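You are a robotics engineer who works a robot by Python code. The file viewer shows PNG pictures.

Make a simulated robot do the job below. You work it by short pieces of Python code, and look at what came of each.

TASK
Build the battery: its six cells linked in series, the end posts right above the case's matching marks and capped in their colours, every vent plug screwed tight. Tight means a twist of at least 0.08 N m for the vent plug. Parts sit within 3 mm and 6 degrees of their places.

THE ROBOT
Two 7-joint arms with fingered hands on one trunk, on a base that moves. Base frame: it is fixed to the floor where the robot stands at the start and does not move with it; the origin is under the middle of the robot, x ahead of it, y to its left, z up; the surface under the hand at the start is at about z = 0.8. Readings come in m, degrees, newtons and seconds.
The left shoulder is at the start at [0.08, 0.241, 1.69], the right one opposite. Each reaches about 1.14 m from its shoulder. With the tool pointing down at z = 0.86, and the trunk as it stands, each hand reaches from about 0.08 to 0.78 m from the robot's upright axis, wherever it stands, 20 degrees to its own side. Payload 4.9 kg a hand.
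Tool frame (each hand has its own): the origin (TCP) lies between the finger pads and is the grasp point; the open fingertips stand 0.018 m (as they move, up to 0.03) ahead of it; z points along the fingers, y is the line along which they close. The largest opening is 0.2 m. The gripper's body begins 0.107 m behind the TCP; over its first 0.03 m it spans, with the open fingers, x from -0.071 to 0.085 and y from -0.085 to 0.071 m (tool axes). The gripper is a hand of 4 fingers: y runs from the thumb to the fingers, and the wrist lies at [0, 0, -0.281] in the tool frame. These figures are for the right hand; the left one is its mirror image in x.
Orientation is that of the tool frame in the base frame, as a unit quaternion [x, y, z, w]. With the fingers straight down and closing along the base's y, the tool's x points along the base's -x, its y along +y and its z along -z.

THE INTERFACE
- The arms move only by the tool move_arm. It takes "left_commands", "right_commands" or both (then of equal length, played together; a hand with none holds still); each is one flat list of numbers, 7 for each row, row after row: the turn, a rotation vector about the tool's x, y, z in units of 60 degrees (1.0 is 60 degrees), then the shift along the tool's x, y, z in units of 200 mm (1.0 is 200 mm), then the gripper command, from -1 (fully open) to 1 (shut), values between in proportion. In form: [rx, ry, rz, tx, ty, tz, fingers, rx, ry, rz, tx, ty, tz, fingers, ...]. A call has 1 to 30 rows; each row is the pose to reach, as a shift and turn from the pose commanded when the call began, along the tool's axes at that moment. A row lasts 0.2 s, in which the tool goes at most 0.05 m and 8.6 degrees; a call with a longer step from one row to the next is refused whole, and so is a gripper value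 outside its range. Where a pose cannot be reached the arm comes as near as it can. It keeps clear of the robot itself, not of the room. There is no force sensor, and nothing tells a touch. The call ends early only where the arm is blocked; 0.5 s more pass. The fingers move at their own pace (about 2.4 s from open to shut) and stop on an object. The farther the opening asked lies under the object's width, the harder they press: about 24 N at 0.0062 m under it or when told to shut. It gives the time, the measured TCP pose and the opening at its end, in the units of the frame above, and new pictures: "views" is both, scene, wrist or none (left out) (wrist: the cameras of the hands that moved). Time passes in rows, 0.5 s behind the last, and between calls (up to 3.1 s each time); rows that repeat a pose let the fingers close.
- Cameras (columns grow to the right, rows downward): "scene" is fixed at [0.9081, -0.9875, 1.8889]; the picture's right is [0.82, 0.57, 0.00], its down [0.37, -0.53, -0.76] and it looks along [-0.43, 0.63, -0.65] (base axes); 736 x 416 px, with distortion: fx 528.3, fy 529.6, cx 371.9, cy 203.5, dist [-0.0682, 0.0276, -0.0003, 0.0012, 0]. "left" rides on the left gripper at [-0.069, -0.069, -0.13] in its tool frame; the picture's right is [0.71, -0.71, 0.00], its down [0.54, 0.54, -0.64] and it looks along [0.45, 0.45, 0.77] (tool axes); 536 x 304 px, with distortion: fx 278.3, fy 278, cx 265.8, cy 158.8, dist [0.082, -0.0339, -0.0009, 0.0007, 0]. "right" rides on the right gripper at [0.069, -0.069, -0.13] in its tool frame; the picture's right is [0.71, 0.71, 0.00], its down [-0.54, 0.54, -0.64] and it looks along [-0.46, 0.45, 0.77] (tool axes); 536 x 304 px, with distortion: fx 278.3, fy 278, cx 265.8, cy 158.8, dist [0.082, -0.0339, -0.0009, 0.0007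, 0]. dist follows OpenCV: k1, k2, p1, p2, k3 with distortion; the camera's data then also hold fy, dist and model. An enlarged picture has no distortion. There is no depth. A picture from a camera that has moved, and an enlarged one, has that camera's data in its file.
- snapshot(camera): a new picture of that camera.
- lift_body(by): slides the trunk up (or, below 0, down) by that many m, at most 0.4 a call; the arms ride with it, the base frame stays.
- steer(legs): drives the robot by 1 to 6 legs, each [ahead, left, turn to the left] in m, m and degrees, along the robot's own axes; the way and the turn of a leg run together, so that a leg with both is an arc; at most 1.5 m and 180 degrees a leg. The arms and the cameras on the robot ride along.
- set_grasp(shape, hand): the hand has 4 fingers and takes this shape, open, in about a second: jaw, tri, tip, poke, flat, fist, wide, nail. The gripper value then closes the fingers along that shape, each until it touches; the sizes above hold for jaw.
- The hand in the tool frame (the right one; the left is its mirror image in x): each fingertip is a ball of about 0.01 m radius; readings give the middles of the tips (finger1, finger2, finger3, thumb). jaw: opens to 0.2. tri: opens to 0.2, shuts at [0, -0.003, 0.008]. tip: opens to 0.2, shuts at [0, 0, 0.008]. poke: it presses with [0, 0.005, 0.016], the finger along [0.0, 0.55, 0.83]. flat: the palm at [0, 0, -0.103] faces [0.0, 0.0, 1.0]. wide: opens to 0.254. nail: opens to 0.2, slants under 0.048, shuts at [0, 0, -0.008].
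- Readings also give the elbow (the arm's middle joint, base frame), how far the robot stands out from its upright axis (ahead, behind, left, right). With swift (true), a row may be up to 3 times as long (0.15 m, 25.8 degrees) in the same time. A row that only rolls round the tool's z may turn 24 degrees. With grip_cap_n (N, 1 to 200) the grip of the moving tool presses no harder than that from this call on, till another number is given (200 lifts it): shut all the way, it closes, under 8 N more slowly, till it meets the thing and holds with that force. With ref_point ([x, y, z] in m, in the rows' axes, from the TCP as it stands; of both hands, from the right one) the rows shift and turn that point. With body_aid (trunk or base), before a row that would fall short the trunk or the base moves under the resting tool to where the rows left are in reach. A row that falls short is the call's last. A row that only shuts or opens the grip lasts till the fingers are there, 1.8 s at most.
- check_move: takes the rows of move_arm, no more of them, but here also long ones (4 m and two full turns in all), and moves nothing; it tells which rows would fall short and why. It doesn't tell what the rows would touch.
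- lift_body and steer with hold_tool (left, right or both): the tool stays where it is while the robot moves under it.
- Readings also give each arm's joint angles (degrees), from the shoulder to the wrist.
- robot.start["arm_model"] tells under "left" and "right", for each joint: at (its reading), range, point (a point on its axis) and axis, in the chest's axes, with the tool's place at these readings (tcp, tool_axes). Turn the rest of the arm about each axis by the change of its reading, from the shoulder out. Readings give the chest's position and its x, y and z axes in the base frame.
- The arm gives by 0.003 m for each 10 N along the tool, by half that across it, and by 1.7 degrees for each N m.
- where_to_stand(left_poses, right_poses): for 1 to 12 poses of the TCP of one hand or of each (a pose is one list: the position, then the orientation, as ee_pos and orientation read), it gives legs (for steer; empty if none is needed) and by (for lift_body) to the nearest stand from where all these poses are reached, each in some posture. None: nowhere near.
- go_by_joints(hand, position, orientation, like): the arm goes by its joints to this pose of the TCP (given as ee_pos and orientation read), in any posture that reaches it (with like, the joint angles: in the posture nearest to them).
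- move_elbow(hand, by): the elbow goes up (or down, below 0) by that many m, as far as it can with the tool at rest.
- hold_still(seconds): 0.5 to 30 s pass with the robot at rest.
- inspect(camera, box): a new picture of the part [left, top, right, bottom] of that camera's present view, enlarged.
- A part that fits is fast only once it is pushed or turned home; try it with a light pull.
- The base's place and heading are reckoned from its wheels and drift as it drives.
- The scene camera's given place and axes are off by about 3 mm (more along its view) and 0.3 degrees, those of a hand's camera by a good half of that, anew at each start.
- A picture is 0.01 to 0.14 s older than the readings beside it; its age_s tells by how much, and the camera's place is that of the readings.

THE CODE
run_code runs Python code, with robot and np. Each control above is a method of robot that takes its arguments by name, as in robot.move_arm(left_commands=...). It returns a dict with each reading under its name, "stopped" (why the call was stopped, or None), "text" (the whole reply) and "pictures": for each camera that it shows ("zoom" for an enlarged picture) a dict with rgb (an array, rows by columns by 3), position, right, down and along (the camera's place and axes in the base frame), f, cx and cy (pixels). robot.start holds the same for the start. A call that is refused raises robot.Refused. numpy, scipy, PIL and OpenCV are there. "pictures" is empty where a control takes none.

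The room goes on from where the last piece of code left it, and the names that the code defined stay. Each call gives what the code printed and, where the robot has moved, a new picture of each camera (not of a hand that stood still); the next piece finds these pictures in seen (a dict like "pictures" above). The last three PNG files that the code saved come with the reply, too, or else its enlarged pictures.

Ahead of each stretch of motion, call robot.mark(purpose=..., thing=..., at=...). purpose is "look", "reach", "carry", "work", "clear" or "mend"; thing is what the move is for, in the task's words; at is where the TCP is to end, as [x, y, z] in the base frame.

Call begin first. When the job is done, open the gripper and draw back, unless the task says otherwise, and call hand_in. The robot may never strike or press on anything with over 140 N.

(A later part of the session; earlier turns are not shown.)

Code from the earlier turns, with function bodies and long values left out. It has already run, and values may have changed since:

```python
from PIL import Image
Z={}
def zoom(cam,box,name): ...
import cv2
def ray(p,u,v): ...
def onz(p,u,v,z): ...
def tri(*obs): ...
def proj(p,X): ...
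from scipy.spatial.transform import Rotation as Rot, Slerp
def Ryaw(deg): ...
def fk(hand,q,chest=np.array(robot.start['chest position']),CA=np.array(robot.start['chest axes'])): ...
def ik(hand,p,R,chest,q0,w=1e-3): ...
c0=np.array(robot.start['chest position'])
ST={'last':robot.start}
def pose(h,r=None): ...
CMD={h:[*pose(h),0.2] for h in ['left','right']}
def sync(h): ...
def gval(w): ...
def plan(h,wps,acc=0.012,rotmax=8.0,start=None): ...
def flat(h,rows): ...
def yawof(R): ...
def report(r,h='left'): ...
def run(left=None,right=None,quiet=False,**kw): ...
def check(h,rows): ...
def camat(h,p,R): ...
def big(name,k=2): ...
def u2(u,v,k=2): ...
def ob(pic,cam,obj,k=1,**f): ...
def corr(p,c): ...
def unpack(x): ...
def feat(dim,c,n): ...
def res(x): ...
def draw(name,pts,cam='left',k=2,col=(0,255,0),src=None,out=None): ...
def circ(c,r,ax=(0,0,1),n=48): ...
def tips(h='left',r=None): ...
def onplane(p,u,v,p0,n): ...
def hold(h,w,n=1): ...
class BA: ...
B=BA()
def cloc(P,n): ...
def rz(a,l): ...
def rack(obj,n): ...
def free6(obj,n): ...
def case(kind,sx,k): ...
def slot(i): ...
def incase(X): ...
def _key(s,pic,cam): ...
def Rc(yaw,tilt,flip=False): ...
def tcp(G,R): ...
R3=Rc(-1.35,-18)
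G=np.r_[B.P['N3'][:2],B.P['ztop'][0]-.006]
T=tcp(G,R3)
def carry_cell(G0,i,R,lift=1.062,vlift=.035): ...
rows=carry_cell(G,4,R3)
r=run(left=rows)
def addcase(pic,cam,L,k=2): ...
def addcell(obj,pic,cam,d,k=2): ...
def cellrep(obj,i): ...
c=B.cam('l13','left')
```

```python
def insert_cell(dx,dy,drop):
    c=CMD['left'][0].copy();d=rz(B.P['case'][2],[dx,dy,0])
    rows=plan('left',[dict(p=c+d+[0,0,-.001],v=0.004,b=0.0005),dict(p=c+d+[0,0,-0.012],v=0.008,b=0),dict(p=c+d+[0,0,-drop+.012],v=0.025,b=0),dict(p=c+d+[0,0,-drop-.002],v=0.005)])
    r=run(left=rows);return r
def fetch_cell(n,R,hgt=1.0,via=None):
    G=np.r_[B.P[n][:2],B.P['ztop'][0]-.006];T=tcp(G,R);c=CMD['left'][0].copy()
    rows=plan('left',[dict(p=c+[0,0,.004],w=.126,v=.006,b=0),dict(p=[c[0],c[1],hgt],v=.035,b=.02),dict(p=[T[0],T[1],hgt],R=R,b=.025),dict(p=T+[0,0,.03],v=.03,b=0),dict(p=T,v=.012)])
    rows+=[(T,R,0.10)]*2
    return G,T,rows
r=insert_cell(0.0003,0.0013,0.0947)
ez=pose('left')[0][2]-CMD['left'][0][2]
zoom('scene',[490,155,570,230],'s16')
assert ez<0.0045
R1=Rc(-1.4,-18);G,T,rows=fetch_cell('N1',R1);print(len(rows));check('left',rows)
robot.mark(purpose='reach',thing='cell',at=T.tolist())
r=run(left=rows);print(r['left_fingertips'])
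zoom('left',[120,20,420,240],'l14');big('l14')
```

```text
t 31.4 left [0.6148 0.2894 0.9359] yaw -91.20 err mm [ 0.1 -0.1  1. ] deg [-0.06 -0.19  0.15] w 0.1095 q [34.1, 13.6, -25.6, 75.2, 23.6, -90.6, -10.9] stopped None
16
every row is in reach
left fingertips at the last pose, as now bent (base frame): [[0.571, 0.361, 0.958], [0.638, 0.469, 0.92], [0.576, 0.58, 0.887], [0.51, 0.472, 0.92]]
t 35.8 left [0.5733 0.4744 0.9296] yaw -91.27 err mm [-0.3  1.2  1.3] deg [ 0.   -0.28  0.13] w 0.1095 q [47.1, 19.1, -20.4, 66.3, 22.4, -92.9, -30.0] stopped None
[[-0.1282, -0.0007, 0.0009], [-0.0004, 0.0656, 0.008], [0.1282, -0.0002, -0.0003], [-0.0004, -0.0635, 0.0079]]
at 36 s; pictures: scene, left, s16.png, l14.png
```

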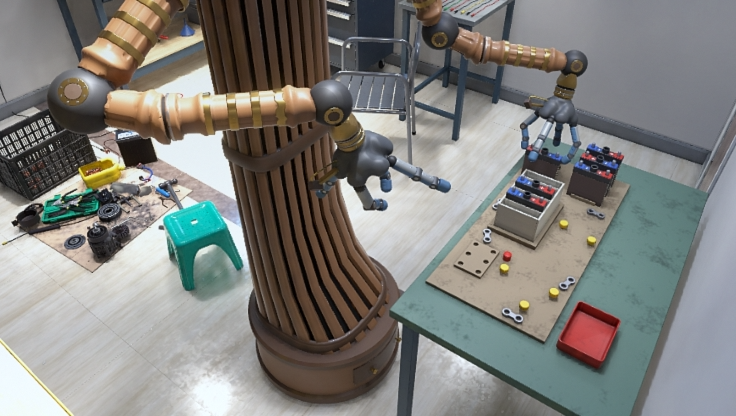

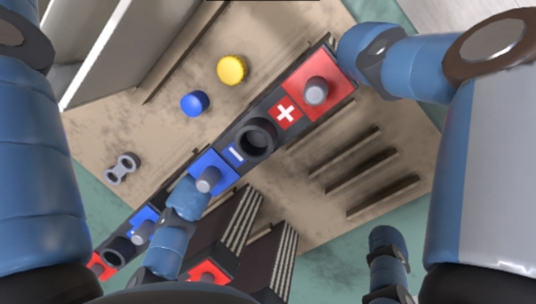

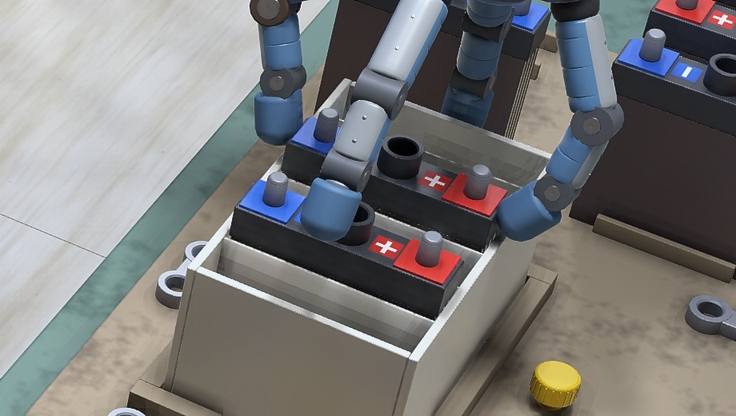

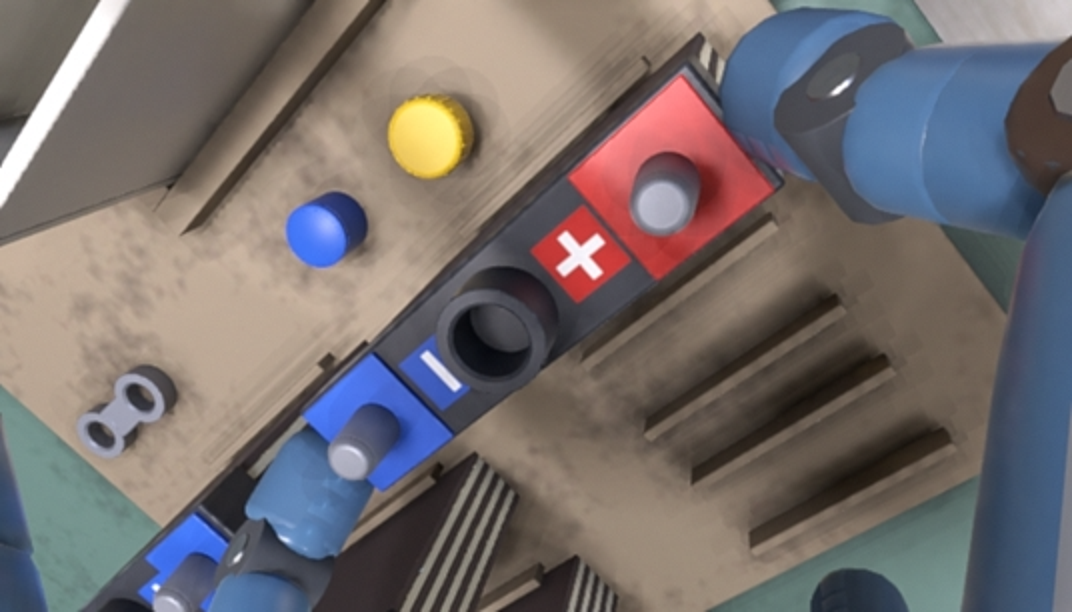

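```python
rows=carry_cell(G,5,R1,lift=1.038);print(len(rows));check('left',rows)
robot.mark(purpose='carry',thing='cell',at=tcp([*slot(5)[:2],.926],R1).tolist())
r=run(left=rows);print(r['left_fingertips'])
zoom('left',[100,0,440,200],'l15');big('l15')
zoom('scene',[495,145,575,220],'s17');big('s17')
```

```text
11
every row is in reach
left fingertips at the last pose, as now bent (base frame): [[0.612, 0.199, 1.07], [0.68, 0.317, 1.024], [0.618, 0.442, 0.992], [0.552, 0.32, 1.024]]
t 38.5 left [0.6163 0.3207 1.0312] yaw -91.28 err mm [ 1.2 -0.3 -0.4] deg [-0.07 -0.2   0.12] w 0.1089 q [36.9, 14.6, -24.4, 87.2, 24.1, -103.8, -9.6] stopped None
[[-0.1155, 0.0001, 0.0055], [0.0009, 0.0653, 0.0078], [0.1153, 0.0, 0.0062], [0.0001, -0.0639, 0.0086]]
at 38 s; pictures: scene, left, l15.png, s17.png
```

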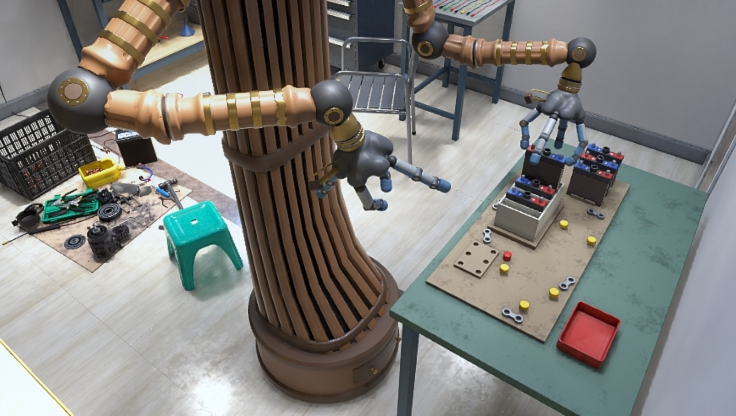

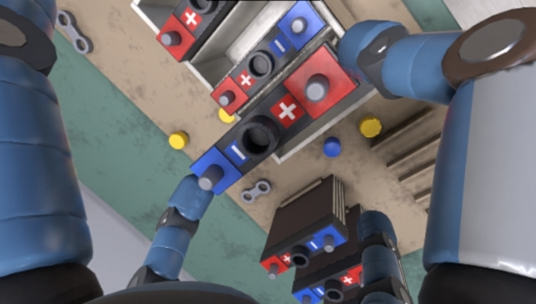

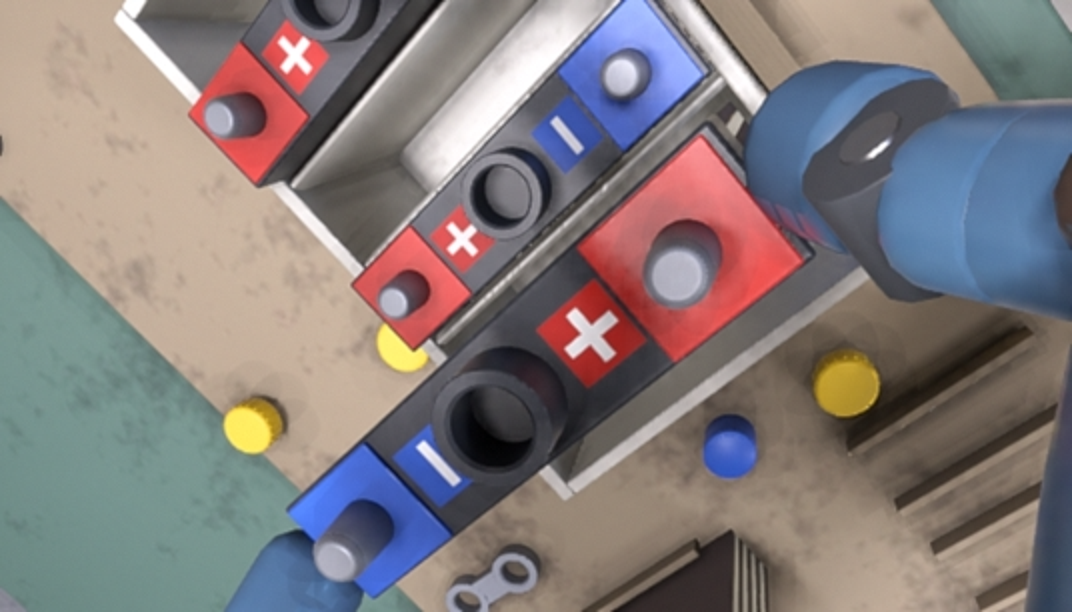

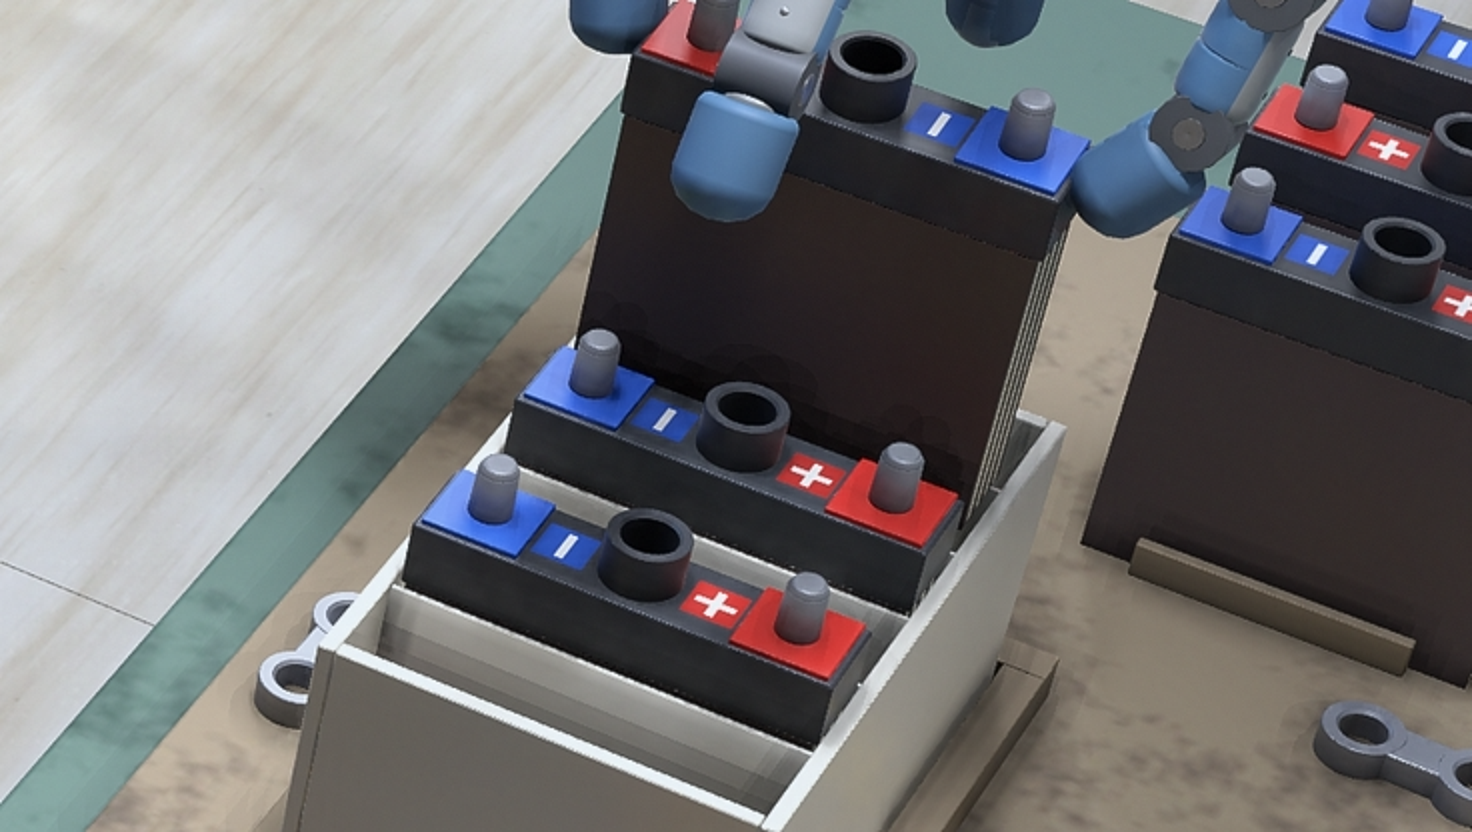

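```python
addcase('l15','left',[('o',1,-1,113,19),('o',1,1,565,499),('p',1,-1,292,187),('p',1,1,438,341)])
addcell('C2','l15','left',dict(red=(221,119),plus=(295,54)))
B.par('C4',[.6145,.2855,.932,0,0,-.02],[1,1,1,.01,.003,1])
addcell('C4','l15','left',dict(red=(394,303),neck=(503,195),plus=(461,238),minus=(566,135),blue=(622,77)))
addcell('C4','s17','scene',dict(blue=(600,340),red=(903,453),neck=(747,405),plus=(811,476),minus=(665,419)))
B.par('H4',[.615,.319,1.03,0,0,3.12],[1,1,1,.012,.01,1])
addcell('H4','l15','left',dict(red=(677,277),neck=(492,426),blue=(335,561),plus=(590,333)))
addcell('H4','s17','scene',{'blue':(1034,99),'neck':(872,55),'minus':(939,124),(-1,1):(958,532)})
def nk(pic,cam='left'): return 'n_'+cam+str(np.round(Z[pic]['position'],4))
B.solve(free=['H4','C4',nk('l15')]);cellrep('H4',5);cellrep('C4',4)
```

```text
rms 1.1350417349484527 bad [('s1', 'caseo-11', np.float64(4.2))]
H4 top [  0.2  -1.5 113.5] bottom [-0.2  0.2  2.1] tilt [0.91 0.18] yaw 0.12
C4 top [-0.6 -0.4 18.8] bottom [ -0.6  -1.  -92.6] tilt [-0.28 -0.03] yaw -0.23
at 38 s; pictures: none, as the robot has not moved
```

```python
r=insert_cell(0.0,0.0007,0.0947)
zoom('scene',[495,145,575,220],'s18')
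q0=np.array(r['left_joint angles'])
for dz in [-.12,-.18,-.22]:
    print(dz)
    for nm,G_,R_ in [('F3-15',[.7357,.5907,.92],Rc(-1,-15)),('F3up',[.7357,.5907,1.06],Rc(-1,-15)),('S6',[.616,.352,1.04],Rc(-1,-15)),('F2+16',[.735,.529,.92],Rc(-1,16)),('F2up',[.735,.529,1.06],Rc(-1,16)),('S3up',[.614,.253,1.065],Rc(-1,16)),('S1up',[.612,.187,1.04],Rc(-1,16)),('F1flip',[.733,.467,.92],Rc(-1,-16,True))]:
        for qq in ([q0] if 'up' not in nm else [q0,np.array([-40,30,60,100,-30,-100,-40.])]):
            qq=qq.copy()
            if 'flip' in nm: qq[6]=140
            q,e=ik('left',tcp(G_,R_),R_,c0+[0,0,dz],qq);print('  ',nm,q.round(0),round(e,1))
```

```text
t 40.6 left [0.6148 0.3203 0.9363] yaw -91.19 err mm [-0.3 -1.4  1.4] deg [ 0.02 -0.27  0.21] w 0.1086 q [37.3, 15.2, -26.4, 73.3, 24.3, -90.8, -13.6] stopped None
-0.12
   F3-15 [ 33.  59.  -4.  11.  16. -79. -37.] 2.0
   F3up [  42.   51.  -21.   49.   30. -104.  -24.] 0.0
   F3up [  13.   59.   56.   49.  -36. -103.  -51.] 0.0
   S6 [  55.   25.  -47.   99.   37. -115.    4.] 0.0
   F2+16 [ 36.  35. -34.  61.   3. -89.  -8.] 0.0
   F2up [  38.   38.  -33.   77.    4. -107.  -10.] 0.0
   F2up [-12.  44.  52.  77. -46. -94. -43.] 0.0
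   S3up [ -48.   24.   51.  106.  -38. -115.  -21.] 0.0
   S3up [ -53.   27.   59.  106.  -42. -112.  -24.] 0.0
   S1up [ -51.   22.   46.  102.  -35. -115.  -10.] 0.0
   S1up [ -59.   26.   59.  102.  -42. -111.  -15.] 0.0
   F1flip [ 34.  39. -19.  50.  27. -94. 160.] 0.0
-0.18
   F3-15 [ 40.  52. -21.  37.  30. -93. -28.] 0.0
   F3up [  42.   52.  -21.   55.   31. -111.  -21.] 0.0
   F3up [  11.   61.   55.   55.  -37. -110.  -52.] 0.0
   S6 [  62.   34.  -59.  103.   50. -115.   15.] 0.0
   F2+16 [ 37.  36. -33.  69.   3. -97.  -9.] 0.0
   F2up [  38.   41.  -33.   81.    6. -113.  -10.] 0.0
   F2up [-12.  47.  50.  81. -49. -99. -46.] 0.0
   S3up [  48.   58.  -88.  110.   51. -115.   54.] 0.0
   S3up [ -53.   33.   60.  110.  -51. -115.  -32.] 0.0
   S1up [  41.   55.  -88.  107.   48. -115.   58.] 0.0
   S1up [ -59.   32.   59.  107.  -48. -115.  -22.] 0.0
   F1flip [  34.   39.  -18.   60.   27. -102.  163.] 0.0
-0.22
   F3-15 [ 41.  51. -21.  44.  30. -99. -26.] 0.0
   F3up [  42.   54.  -20.   58.   32. -115.  -20.] 0.0
   F3up [  10.   62.   54.   58.  -38. -113.  -53.] 0.0
   S6 [  63.   40.  -62.  105.   57. -115.   21.] 0.0
   F2+16 [  38.   37.  -33.   73.    3. -102.   -9.] 0.0
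   F2up [  47.   49.  -50.   83.   22. -115.    0.] 0.0
   F2up [ -12.   49.   49.   83.  -50. -103.  -48.] 0.0
   S3up [  48.   64.  -88.  112.   58. -115.   57.] 0.0
   S3up [ -54.   39.   62.  112.  -58. -115.  -38.] 0.0
   S1up [  40.   61.  -88.  109.   56. -115.   62.] 0.0
   S1up [ -60.   37.   62.  109.  -56. -115.  -28.] 0.0
   F1flip [  34.   39.  -18.   64.   27. -107.  165.] 0.0
at 41 s; pictures: scene, left, s18.png
```

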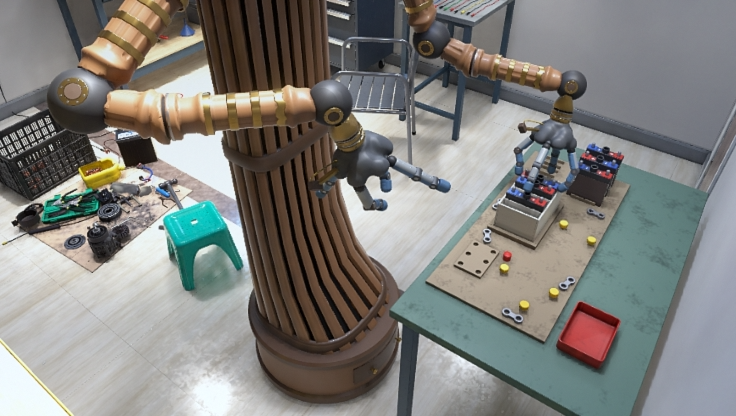

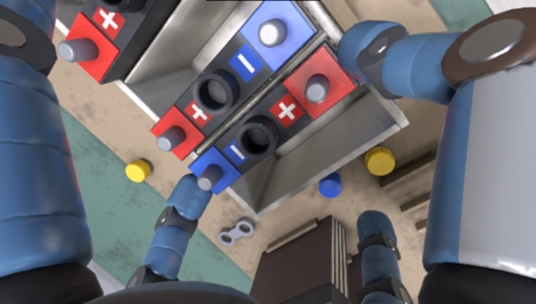

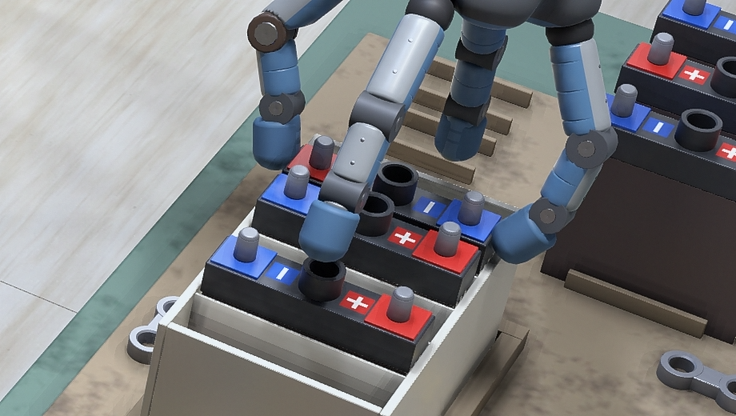

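```python
def lift(by,**kw):
    r=robot.lift_body(by=by,**kw);ST['last']=r
    for h in CMD:
        if kw.get('hold_tool') not in (h,'both'): CMD[h][0]=CMD[h][0]+[0,0,by]
    report(r);print(r['chest position'],r['trunk travel left (down, up)']);return r
RF3=Rc(-1.1,-16);G=np.r_[B.P['F3'][:2],B.P['ztop'][0]-.006];T=tcp(G,RF3);c=CMD['left'][0].copy()
rows=plan('left',[dict(p=c+[0,0,.004],w=.126,v=.006,b=0),dict(p=[c[0],c[1],1.03],v=.035,b=.04),dict(p=T+[0,0,.19],R=RF3)])
print(len(rows));check('left',rows)
robot.mark(purpose='reach',thing='cell',at=T.tolist())
r=run(left=rows);print(r['chest position'])
r=lift(-0.155)
zoom('left',[120,20,420,240],'l16');big('l16')
zoom('scene',[490,110,630,240],'s19');big('s19')
```

```text
14
every row is in reach
left fingertips at the last pose, as now bent (base frame): [[0.733, 0.479, 1.144], [0.801, 0.589, 1.111], [0.738, 0.701, 1.081], [0.672, 0.591, 1.11]]
t 44.6 left [0.7341 0.5921 1.116 ] yaw -91.13 err mm [-1.7 -0.6 -2.4] deg [-0.02 -0.08 -0.03] w 0.1258 q [40.4, 50.4, -20.3, 40.5, 29.8, -96.6, -27.8] stopped None
[0.0056, -0.0003, 1.6895]
t 47.0 left [0.7349 0.591  0.9612] yaw -91.05 err mm [-0.9 -1.7 -2.2] deg [-0.01 -0.07  0.05] w 0.1258 q [40.6, 50.6, -20.9, 40.2, 30.3, -96.3, -27.7] stopped None
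[0.0065, 0.0009, 1.5361] [-0.553, 0.287]
at 47 s; pictures: scene, right, left, l16.png, s19.png
```

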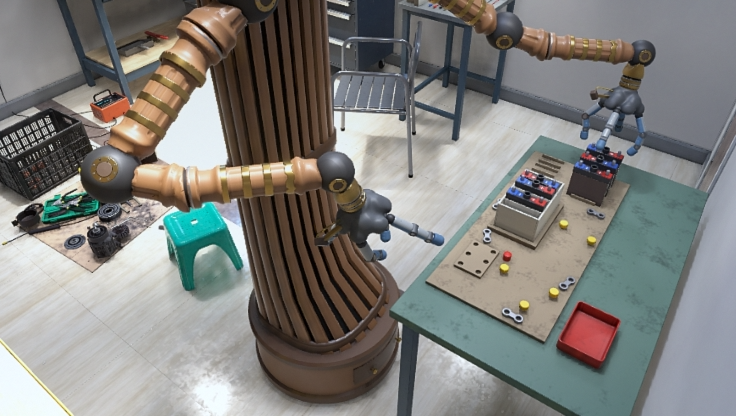

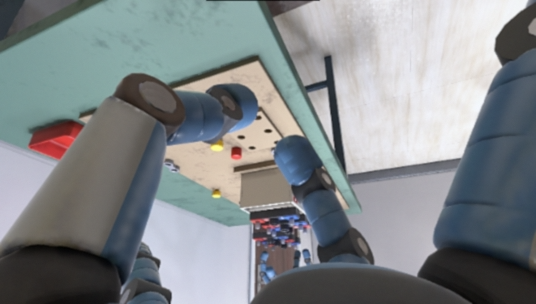

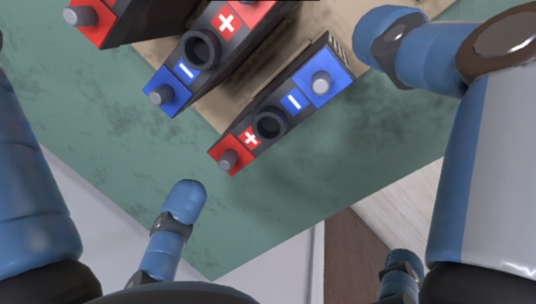

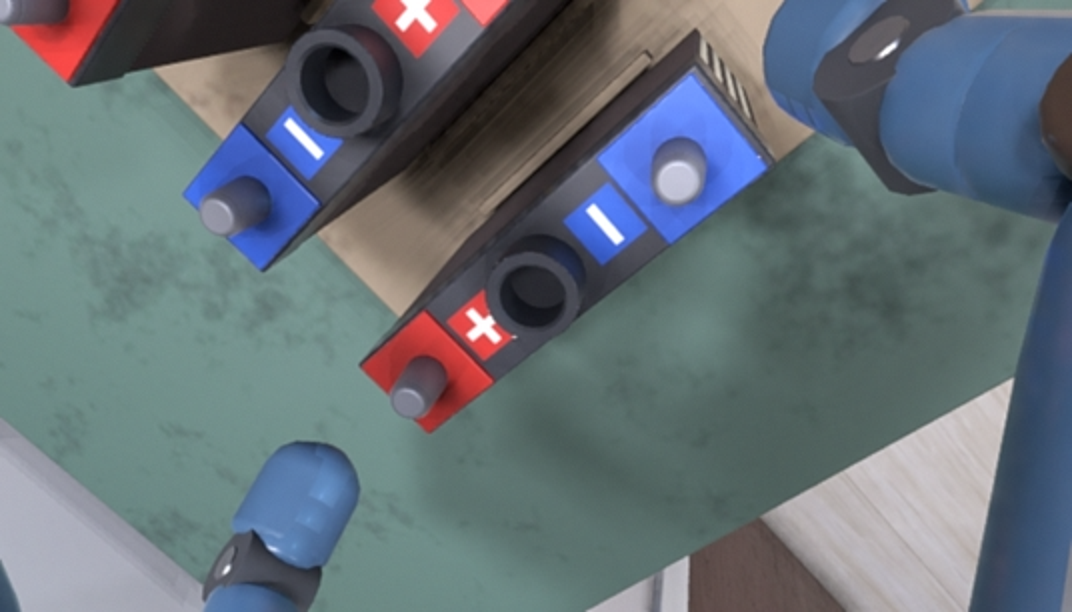

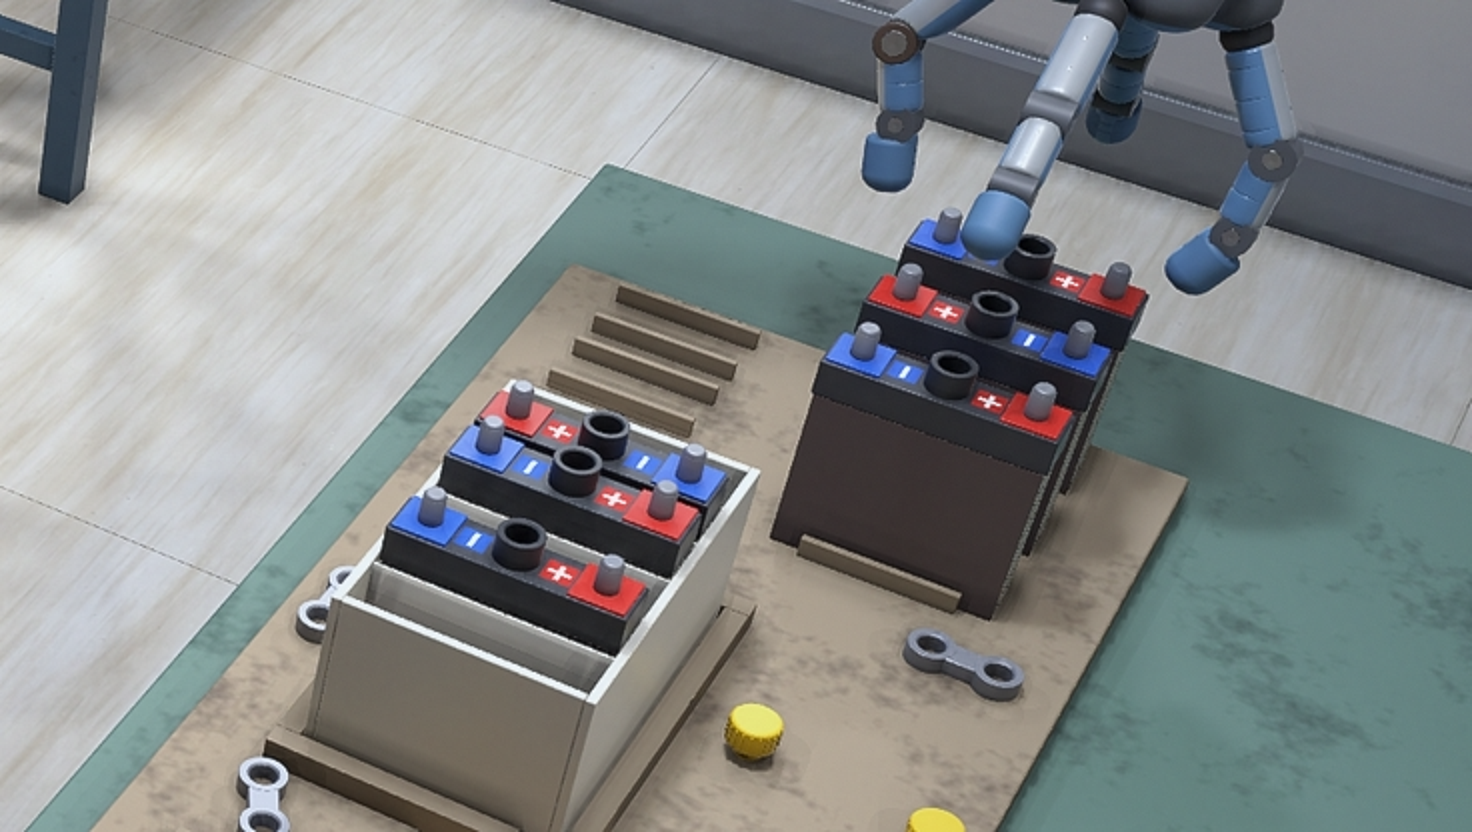

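```python
for n,(u,v) in dict(blue=(678,181),neck=(534,293),red=(408,402),minus=(604,224),plus=(481,326)).items(): B.add('l16','left',rack('F3',n),u,v,2,tag='F3'+n)
for n,(u,v) in dict(blue=(216,215),neck=(335,83),minus=(302,138)).items(): B.add('l16','left',rack('F2',n),u,v,2,tag='F2'+n)
B.solve(free=['F3','F2',nk('l16')]);B.show('F3','F2',nk('l16'))
G=np.r_[B.P['F3'][:2],B.P['ztop'][0]-.006];T=tcp(G,RF3)+[0.0005,0.001,0.002]
rows=plan('left',[dict(p=T,v=.014)]);rows+=[(T,RF3,0.10)]*2
r=run(left=rows);print(r['left_fingertips'])
zoom('left',[120,20,420,240],'l17')
assert 0.106<r['left_grip_width']<0.113
RF3b=Rc(-1.3,-16)
rows=carry_cell(G+[0.0005,0.001,0.002],6,RF3b,lift=1.06);print(len(rows));check('left',rows)
```

```text
rms 1.1373606164715289 bad [('s1', 'caseo-11', np.float64(4.2))]
F3 [ 0.7359  0.5904 -0.0235] +- [0.0002 0.0002 0.0044]
F2 [0.7346 0.5285 3.1135] +- [0.0001 0.0002 0.0041]
n_left[0.665  0.5623 1.105 ] [-0.0002 -0.0008 -0.0005  0.0009  0.0002 -0.0004] +- [0.0004 0.0004 0.0006 0.0018 0.0017 0.0017]
t 49.6 left [0.7372 0.5927 0.9272] yaw -91.08 err mm [ 0.8 -0.9 -3.2] deg [-0.01  0.09  0.02] w 0.1092 q [38.8, 52.9, -20.5, 30.5, 30.4, -89.9, -30.5] stopped None
[[-0.1175, -0.0002, 0.0045], [0.001, 0.0637, 0.0084], [0.1184, -0.0005, 0.0045], [0.0006, -0.0641, 0.0079]]
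15
every row is in reach
left fingertips at the last pose, as now bent (base frame): [[0.612, 0.238, 1.057], [0.678, 0.349, 1.022], [0.617, 0.465, 0.992], [0.551, 0.352, 1.021]]
at 50 s; pictures: scene, left, l17.png
```

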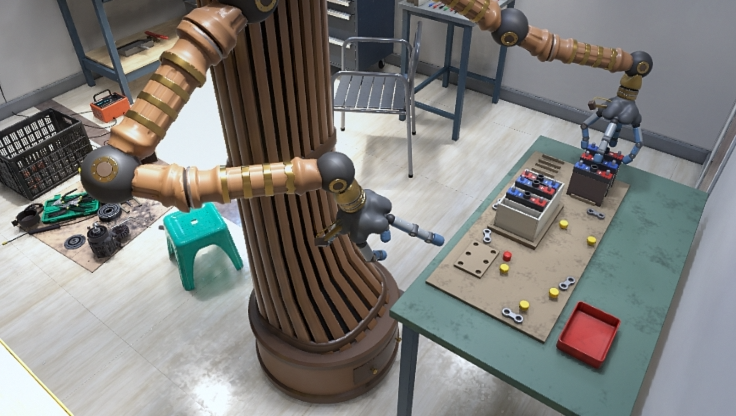

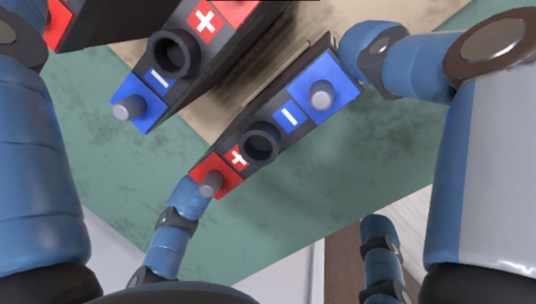

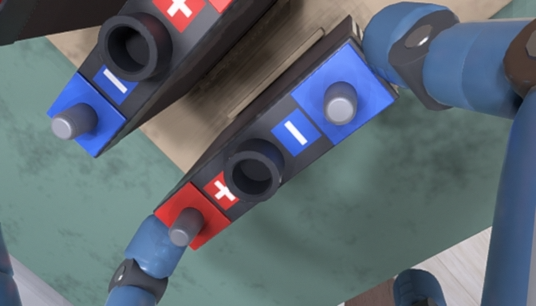

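```python
robot.mark(purpose='carry',thing='cell',at=tcp([*slot(6)[:2],.926],RF3b).tolist())
r=lift(0.09)
c=CMD['left'][0].copy();s=slot(6)
rows=plan('left',[dict(p=[c[0],c[1],1.072],v=.03,b=.012),dict(p=tcp([s[0],s[1],1.062],RF3b),R=RF3b,b=.012),dict(p=tcp([s[0],s[1],1.024],RF3b),v=.015)])
r=run(left=rows);print(r['left_fingertips'])
zoom('left',[100,0,440,200],'l18');big('l18')
zoom('scene',[495,135,585,215],'s20');big('s20')
```

```text
t 51.3 left [0.7373 0.5939 1.0165] yaw -91.08 err mm [ 0.9  0.3 -3.9] deg [-0.01  0.09  0.02] w 0.1106 q [39.2, 52.5, -21.0, 31.7, 30.8, -90.4, -30.2] stopped None
[0.0067, 0.0008, 1.6257] [-0.643, 0.197]
t 55.0 left [0.616  0.3517 1.0292] yaw -91.13 err mm [ 0.2 -2.1 -2.5] deg [-0.02 -0.08  0.17] w 0.1103 q [42.5, 17.7, -29.0, 93.1, 25.8, -111.1, -7.1] stopped None
[[-0.1142, 0.0002, 0.0066], [0.001, 0.0637, 0.0084], [0.1159, -0.0003, 0.0064], [0.0006, -0.0636, 0.0092]]
at 55 s; pictures: scene, right, left, l18.png, s20.png
```

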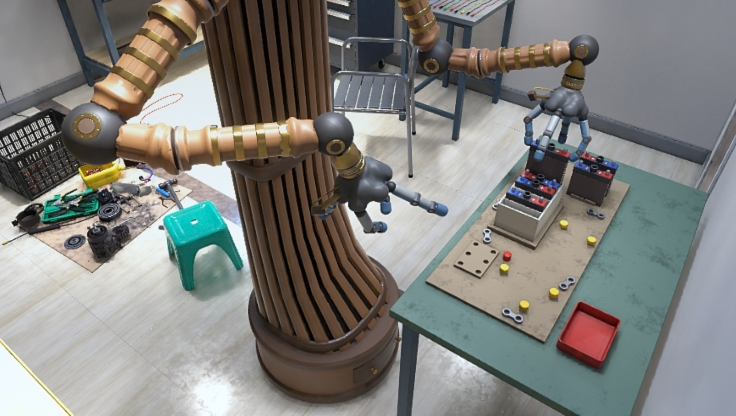

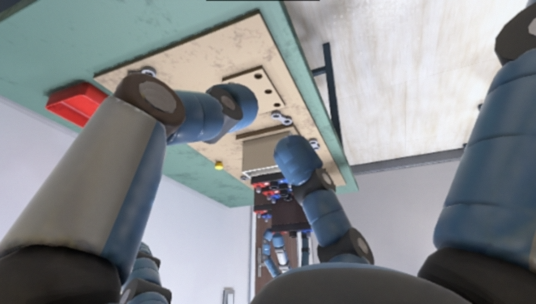

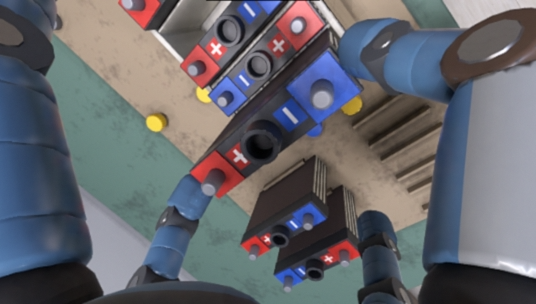

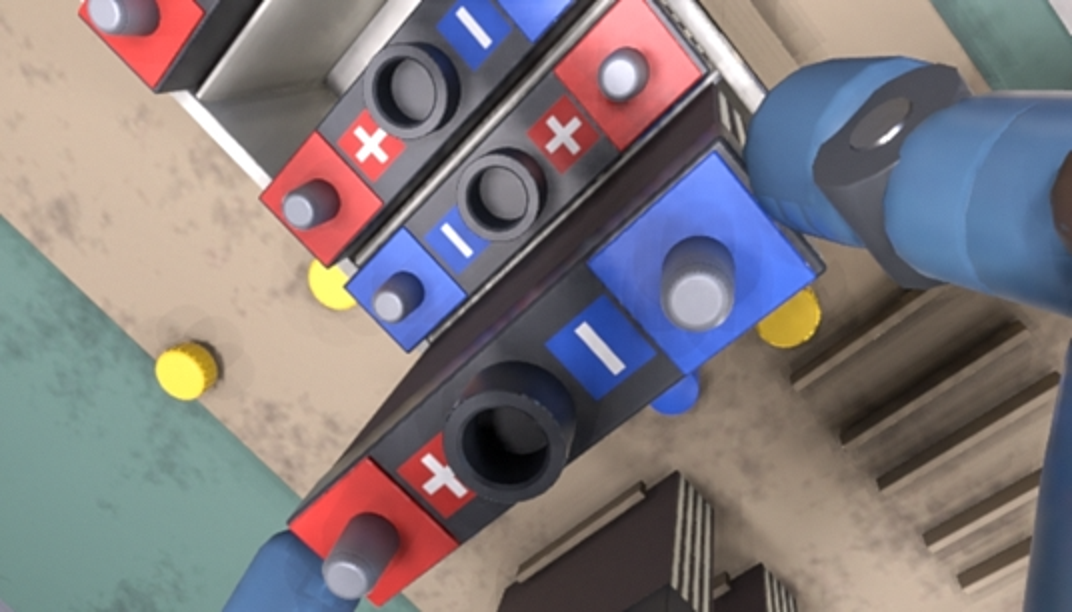

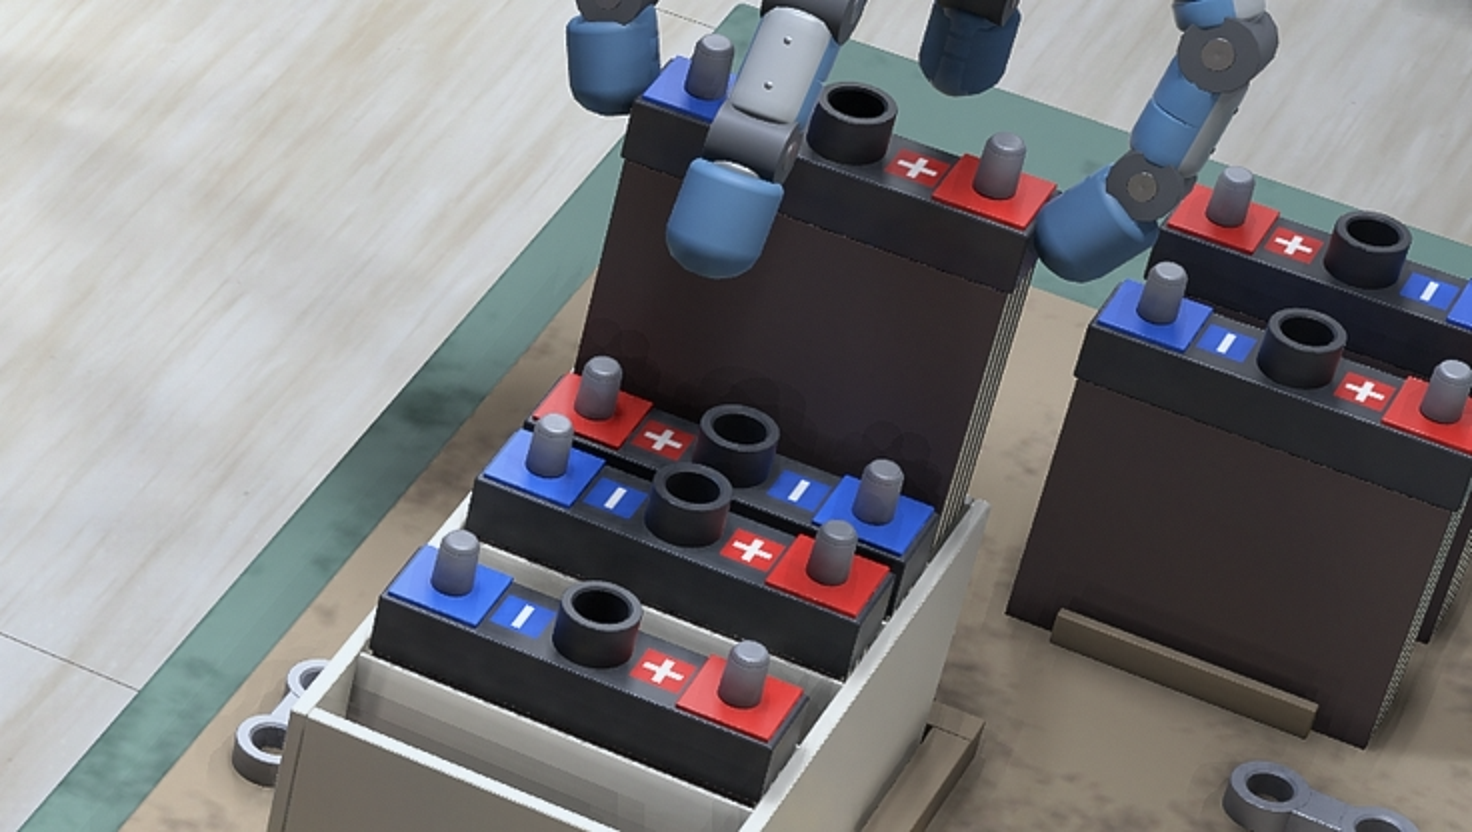

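```python
addcase('l18','left',[('p',1,-1,198,95),('p',1,1,349,260)])
addcell('C2','l18','left',dict(red=(107,12)))
addcell('C4','l18','left',dict(red=(298,211),neck=(407,89),plus=(372,146),minus=(474,27)))
B.par('C5',[.615,.319,.932,0,0,3.12],[1,1,1,.01,.003,1])
addcell('C5','l18','left',dict(blue=(388,306),neck=(498,195),minus=(456,240),plus=(563,134),red=(619,78)))
addcell('C5','s20','scene',dict(red=(603,368),blue=(885,471),neck=(740,426),plus=(663,439),minus=(799,490)))
B.par('H5',[.616,.352,1.03,0,0,-.02],[1,1,1,.03,.01,1])
addcell('H5','l18','left',{'blue':(697,301),'neck':(503,445),'red':(345,578),'minus':(601,347),(-1,-1):(714,84)})
addcell('H5','s20','scene',{'blue':(715,44),'red':(1005,143),'neck':(858,105),'plus':(917,167)})
B.solve(free=['H5','C5','C4',nk('l18')]);cellrep('H5',6);cellrep('C5',5);cellrep('C4',4)
def cellwire(obj):
    f=lambda l: B.P[obj][:3]+Rot.from_rotvec(B.P[obj][3:5].tolist()+[0]).apply(rz(B.P[obj][5],l))
    a,b,h=B.P['cdim'][4:7]
    return [[f([sx*a,sy*b,-h]) for sx,sy in [(1,1),(1,-1),(-1,-1),(-1,1),(1,1)]]]+[[f([sx*a,sy*b,-h]),f([sx*a,sy*b,-.017])] for sx in (1,-1) for sy in (1,-1)]
def draw(name,pts,cam='left',k=2,col=(0,255,0),src=None,out=None):
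    p=B.cam(name,cam)
    im=cv2.resize(np.ascontiguousarray(Z[name]['rgb']),None,fx=k,fy=k,interpolation=cv2.INTER_CUBIC) if src is None else src
    for L in pts:
        uv=(proj(p,np.array(L))+.5)*k-.5
        cv2.polylines(im,[np.round(uv*16).astype(np.int32)],False,col,1,cv2.LINE_AA,4)
    Image.fromarray(im).save((out or name)+'.png');return im
zoom('left',[290,10,370,70],'c4')
draw('s20',cellwire('H5'),'scene');draw('c4',cellwire('H5'));
```

```text
rms 1.1654028460428814 bad [('s1', 'caseo-11', np.float64(4.2)), ('l18', 'casep11', np.float64(4.4))]
H5 top [  0.3  -0.6 112.2] bottom [ 0.3 -2.9  0.8] tilt [-1.17  0.03] yaw -0.32
C5 top [-0.4  0.2 18.7] bottom [ -0.4   0.2 -92.7] tilt [ 0.02 -0.01] yaw -0.05
C4 top [-0.7 -0.4 18.8] bottom [ -0.6  -0.7 -92.6] tilt [-0.18 -0.03] yaw -0.11
at 55 s; pictures: s20.png, c4.png
```

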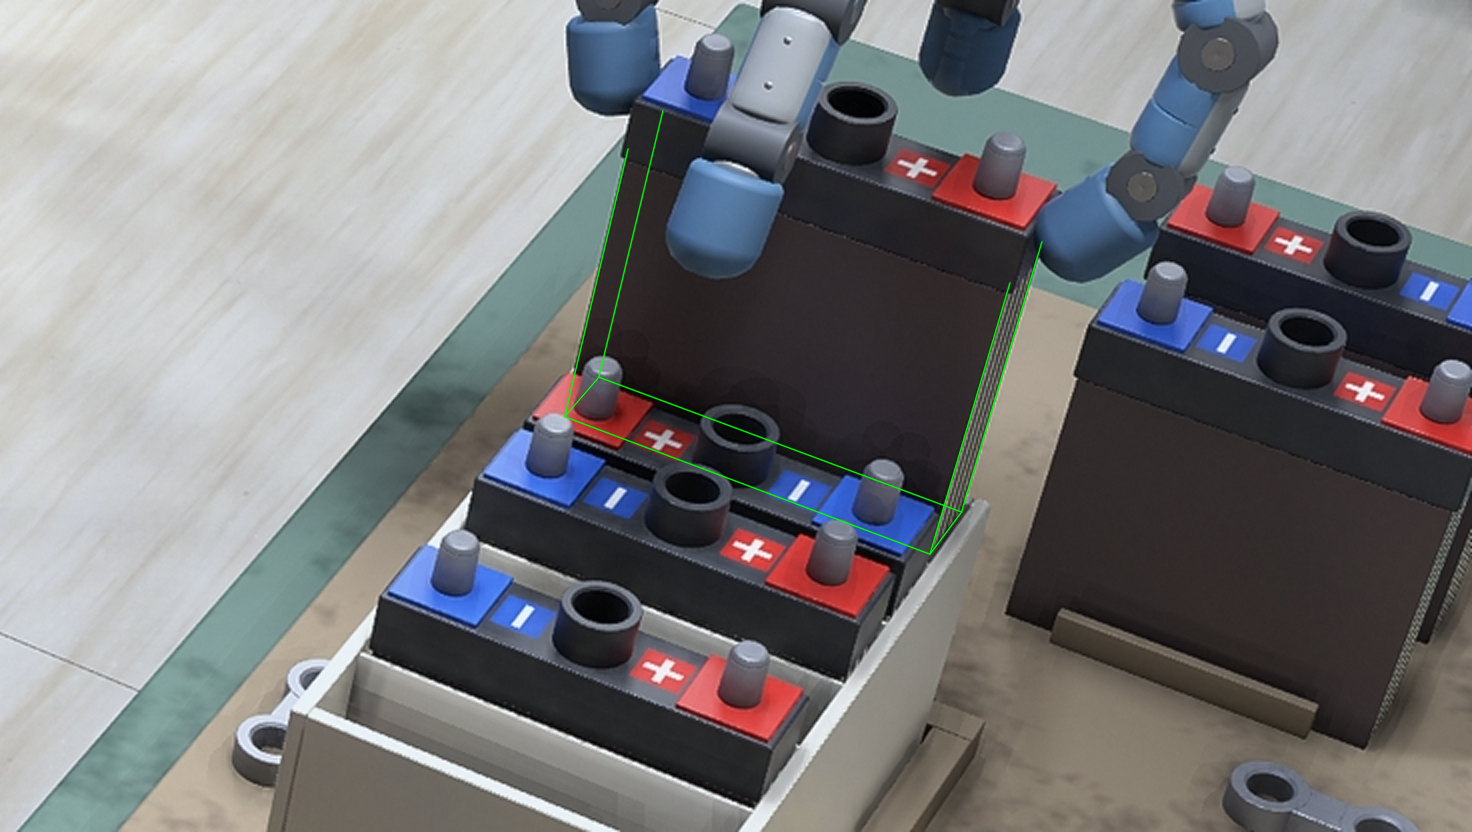

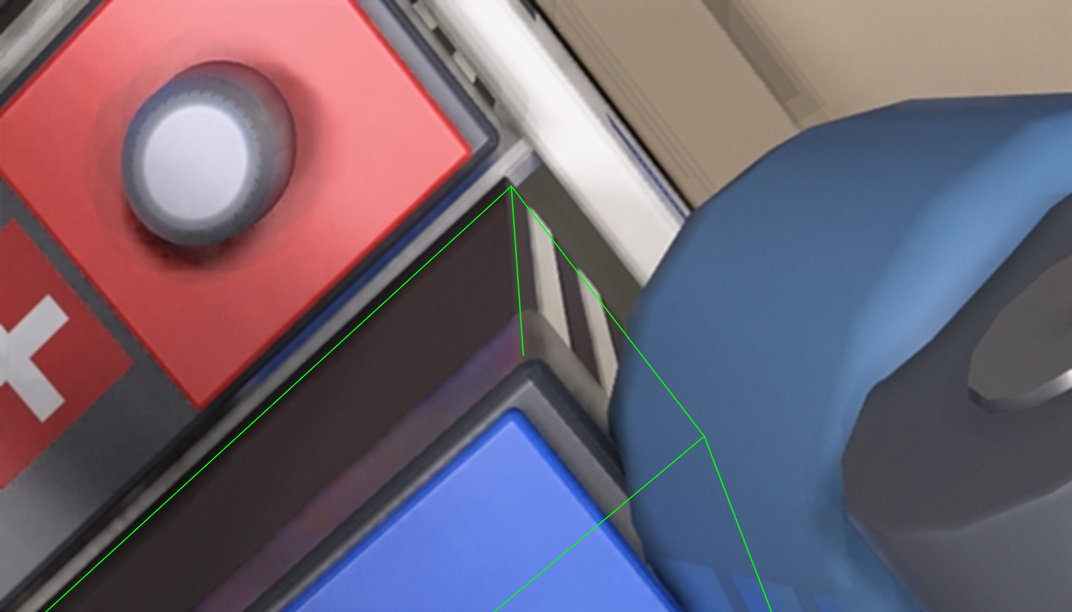

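```python
def insert_cell(dx,dy,drop,dtilt=0,dyaw=0):
    c,R0=CMD['left'][0].copy(),CMD['left'][1];d=rz(B.P['case'][2],[dx,dy,0])
    R=Rot.from_euler('z',dyaw,degrees=True)*Rot.from_euler('x',dtilt,degrees=True)*R0;c=tcp(c+R0.apply([0,0,.008]),R)
    rows=[(c+d,R,CMD['left'][2])]
    rows+=plan('left',[dict(p=c+d+[0,0,-0.012],v=0.008,b=0),dict(p=c+d+[0,0,-drop+.012],v=0.025,b=0),dict(p=c+d+[0,0,-drop-.002],v=0.005)],start=rows[0])
    return run(left=rows)
r=insert_cell(0,0.001,0.0936,dtilt=1.2)
zoom('scene',[495,135,585,215],'s21')
assert abs(pose('left')[0][2]-0.9355)<0.003
RF2=Rc(-1.5,17);G,T,rows=fetch_cell('F2',RF2,hgt=1.015)
rows=[(p+[0,0,.0018]*np.array(min(1,i/6)),R,w) for i,(p,R,w) in enumerate(rows)]
print(len(rows));check('left',rows)
for p,R,w in rows: print(p,(p+R.apply([-.146,0,-.013])),(p+R.apply([.146,0,-.013])))
```

```text
t 57.4 left [0.6172 0.3532 0.9358] yaw -91.07 err mm [ 1.3 -1.5 -0.3] deg [ 0.02 -0.    0.23] w 0.1101 q [41.6, 15.9, -29.2, 82.3, 22.4, -99.3, -11.6] stopped None
17
every row is in reach
left fingertips at the last pose, as now bent (base frame): [[0.732, 0.417, 0.888], [0.799, 0.525, 0.919], [0.737, 0.636, 0.955], [0.671, 0.529, 0.919]]
[0.6159 0.3547 0.9385] [0.6128 0.2169 0.9884] [0.6191 0.4991 0.9138]
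[0.6159 0.3547 0.9429] [0.6128 0.2169 0.9928] [0.6191 0.4991 0.9182]
[0.6159 0.3547 0.9584] [0.6128 0.2169 1.0083] [0.6191 0.4991 0.9337]
[0.6159 0.3547 0.9852] [0.6128 0.2169 1.035 ] [0.6191 0.4991 0.9605]
[0.6218 0.3632 1.0146] [0.6186 0.2243 1.0612] [0.6251 0.5082 0.9933]
[0.6444 0.3958 1.0165] [0.641  0.2526 1.0476] [0.6478 0.5423 1.0112]
[0.6676 0.4293 1.0168] [0.664  0.2836 1.0322] [0.6711 0.5755 1.0274]
[0.6908 0.4628 1.0168] [0.6871 0.3163 1.0164] [0.6943 0.607  1.0431]
[0.7139 0.4963 1.0168] [0.7102 0.3507 1.0005] [0.7175 0.6367 1.0586]
[0.7317 0.5219 1.0093] [0.7279 0.3785 0.979 ] [0.7352 0.6577 1.0644]
[0.7346 0.5261 0.982 ] [0.7308 0.3827 0.9518] [0.7381 0.6619 1.0371]
[0.7346 0.5261 0.9626] [0.7308 0.3827 0.9323] [0.7381 0.6619 1.0177]
[0.7346 0.5261 0.9507] [0.7308 0.3827 0.9205] [0.7381 0.6619 1.0058]
[0.7346 0.5261 0.9391] [0.7308 0.3827 0.9088] [0.7381 0.6619 0.9942]
[0.7346 0.5261 0.9301] [0.7308 0.3827 0.8999] [0.7381 0.6619 0.9852]
[0.7346 0.5261 0.9301] [0.7308 0.3827 0.8999] [0.7381 0.6619 0.9852]
[0.7346 0.5261 0.9301] [0.7308 0.3827 0.8999] [0.7381 0.6619 0.9852]
at 57 s; pictures: scene, left, s21.png
```

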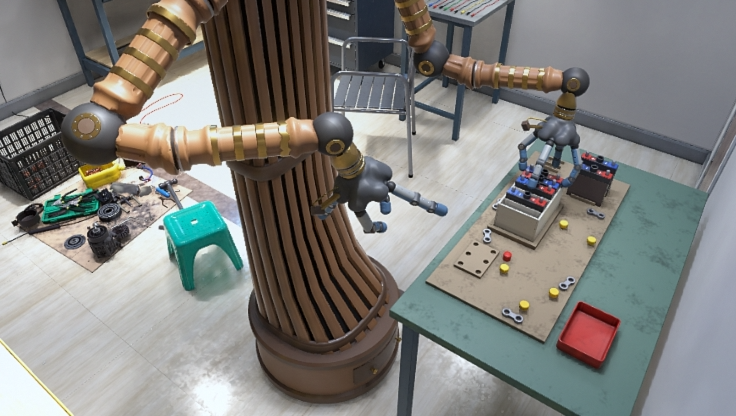

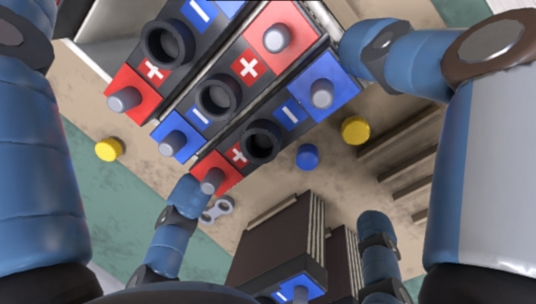

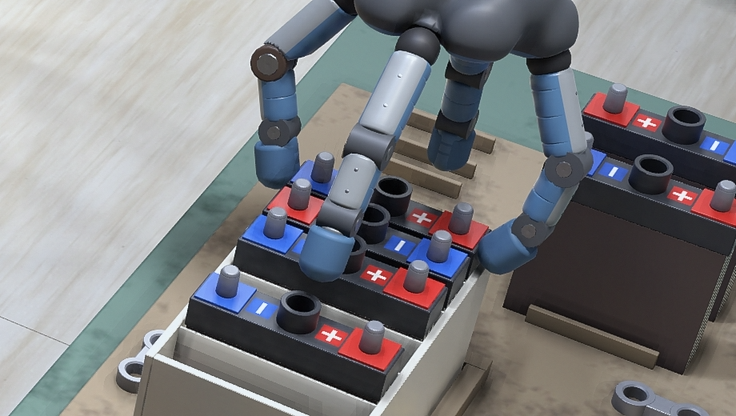

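```python
robot.mark(purpose='reach',thing='cell',at=T.tolist())
r=run(left=rows);print(r['left_fingertips'])
zoom('left',[120,20,420,240],'l19')
assert 0.106<r['left_grip_width']<0.113
RF2b=Rc(-1.2,17)
rows=carry_cell(G+[0,0,.0018],3,RF2b,lift=1.069);rows=[(p+np.array([0,.0008,.002])*min(1,i/8),R,w) for i,(p,R,w) in enumerate(rows)]
print(len(rows));check('left',rows)
```

```text
t 62.1 left [0.7337 0.5252 0.9269] yaw -91.64 err mm [-0.9 -0.9 -3.2] deg [ 0.17 -0.   -0.14] w 0.1096 q [35.8, 35.0, -37.3, 54.9, 3.2, -82.2, -5.5] stopped None
[[-0.1283, -0.0004, -0.0002], [0.0005, 0.0647, 0.008], [0.1279, -0.0001, 0.0002], [-0.0002, -0.0635, 0.0081]]
17
every row is in reach
left fingertips at the last pose, as now bent (base frame): [[0.611, 0.127, 0.993], [0.678, 0.251, 1.023], [0.616, 0.372, 1.068], [0.55, 0.253, 1.023]]
at 62 s; pictures: scene, left, l19.png
```

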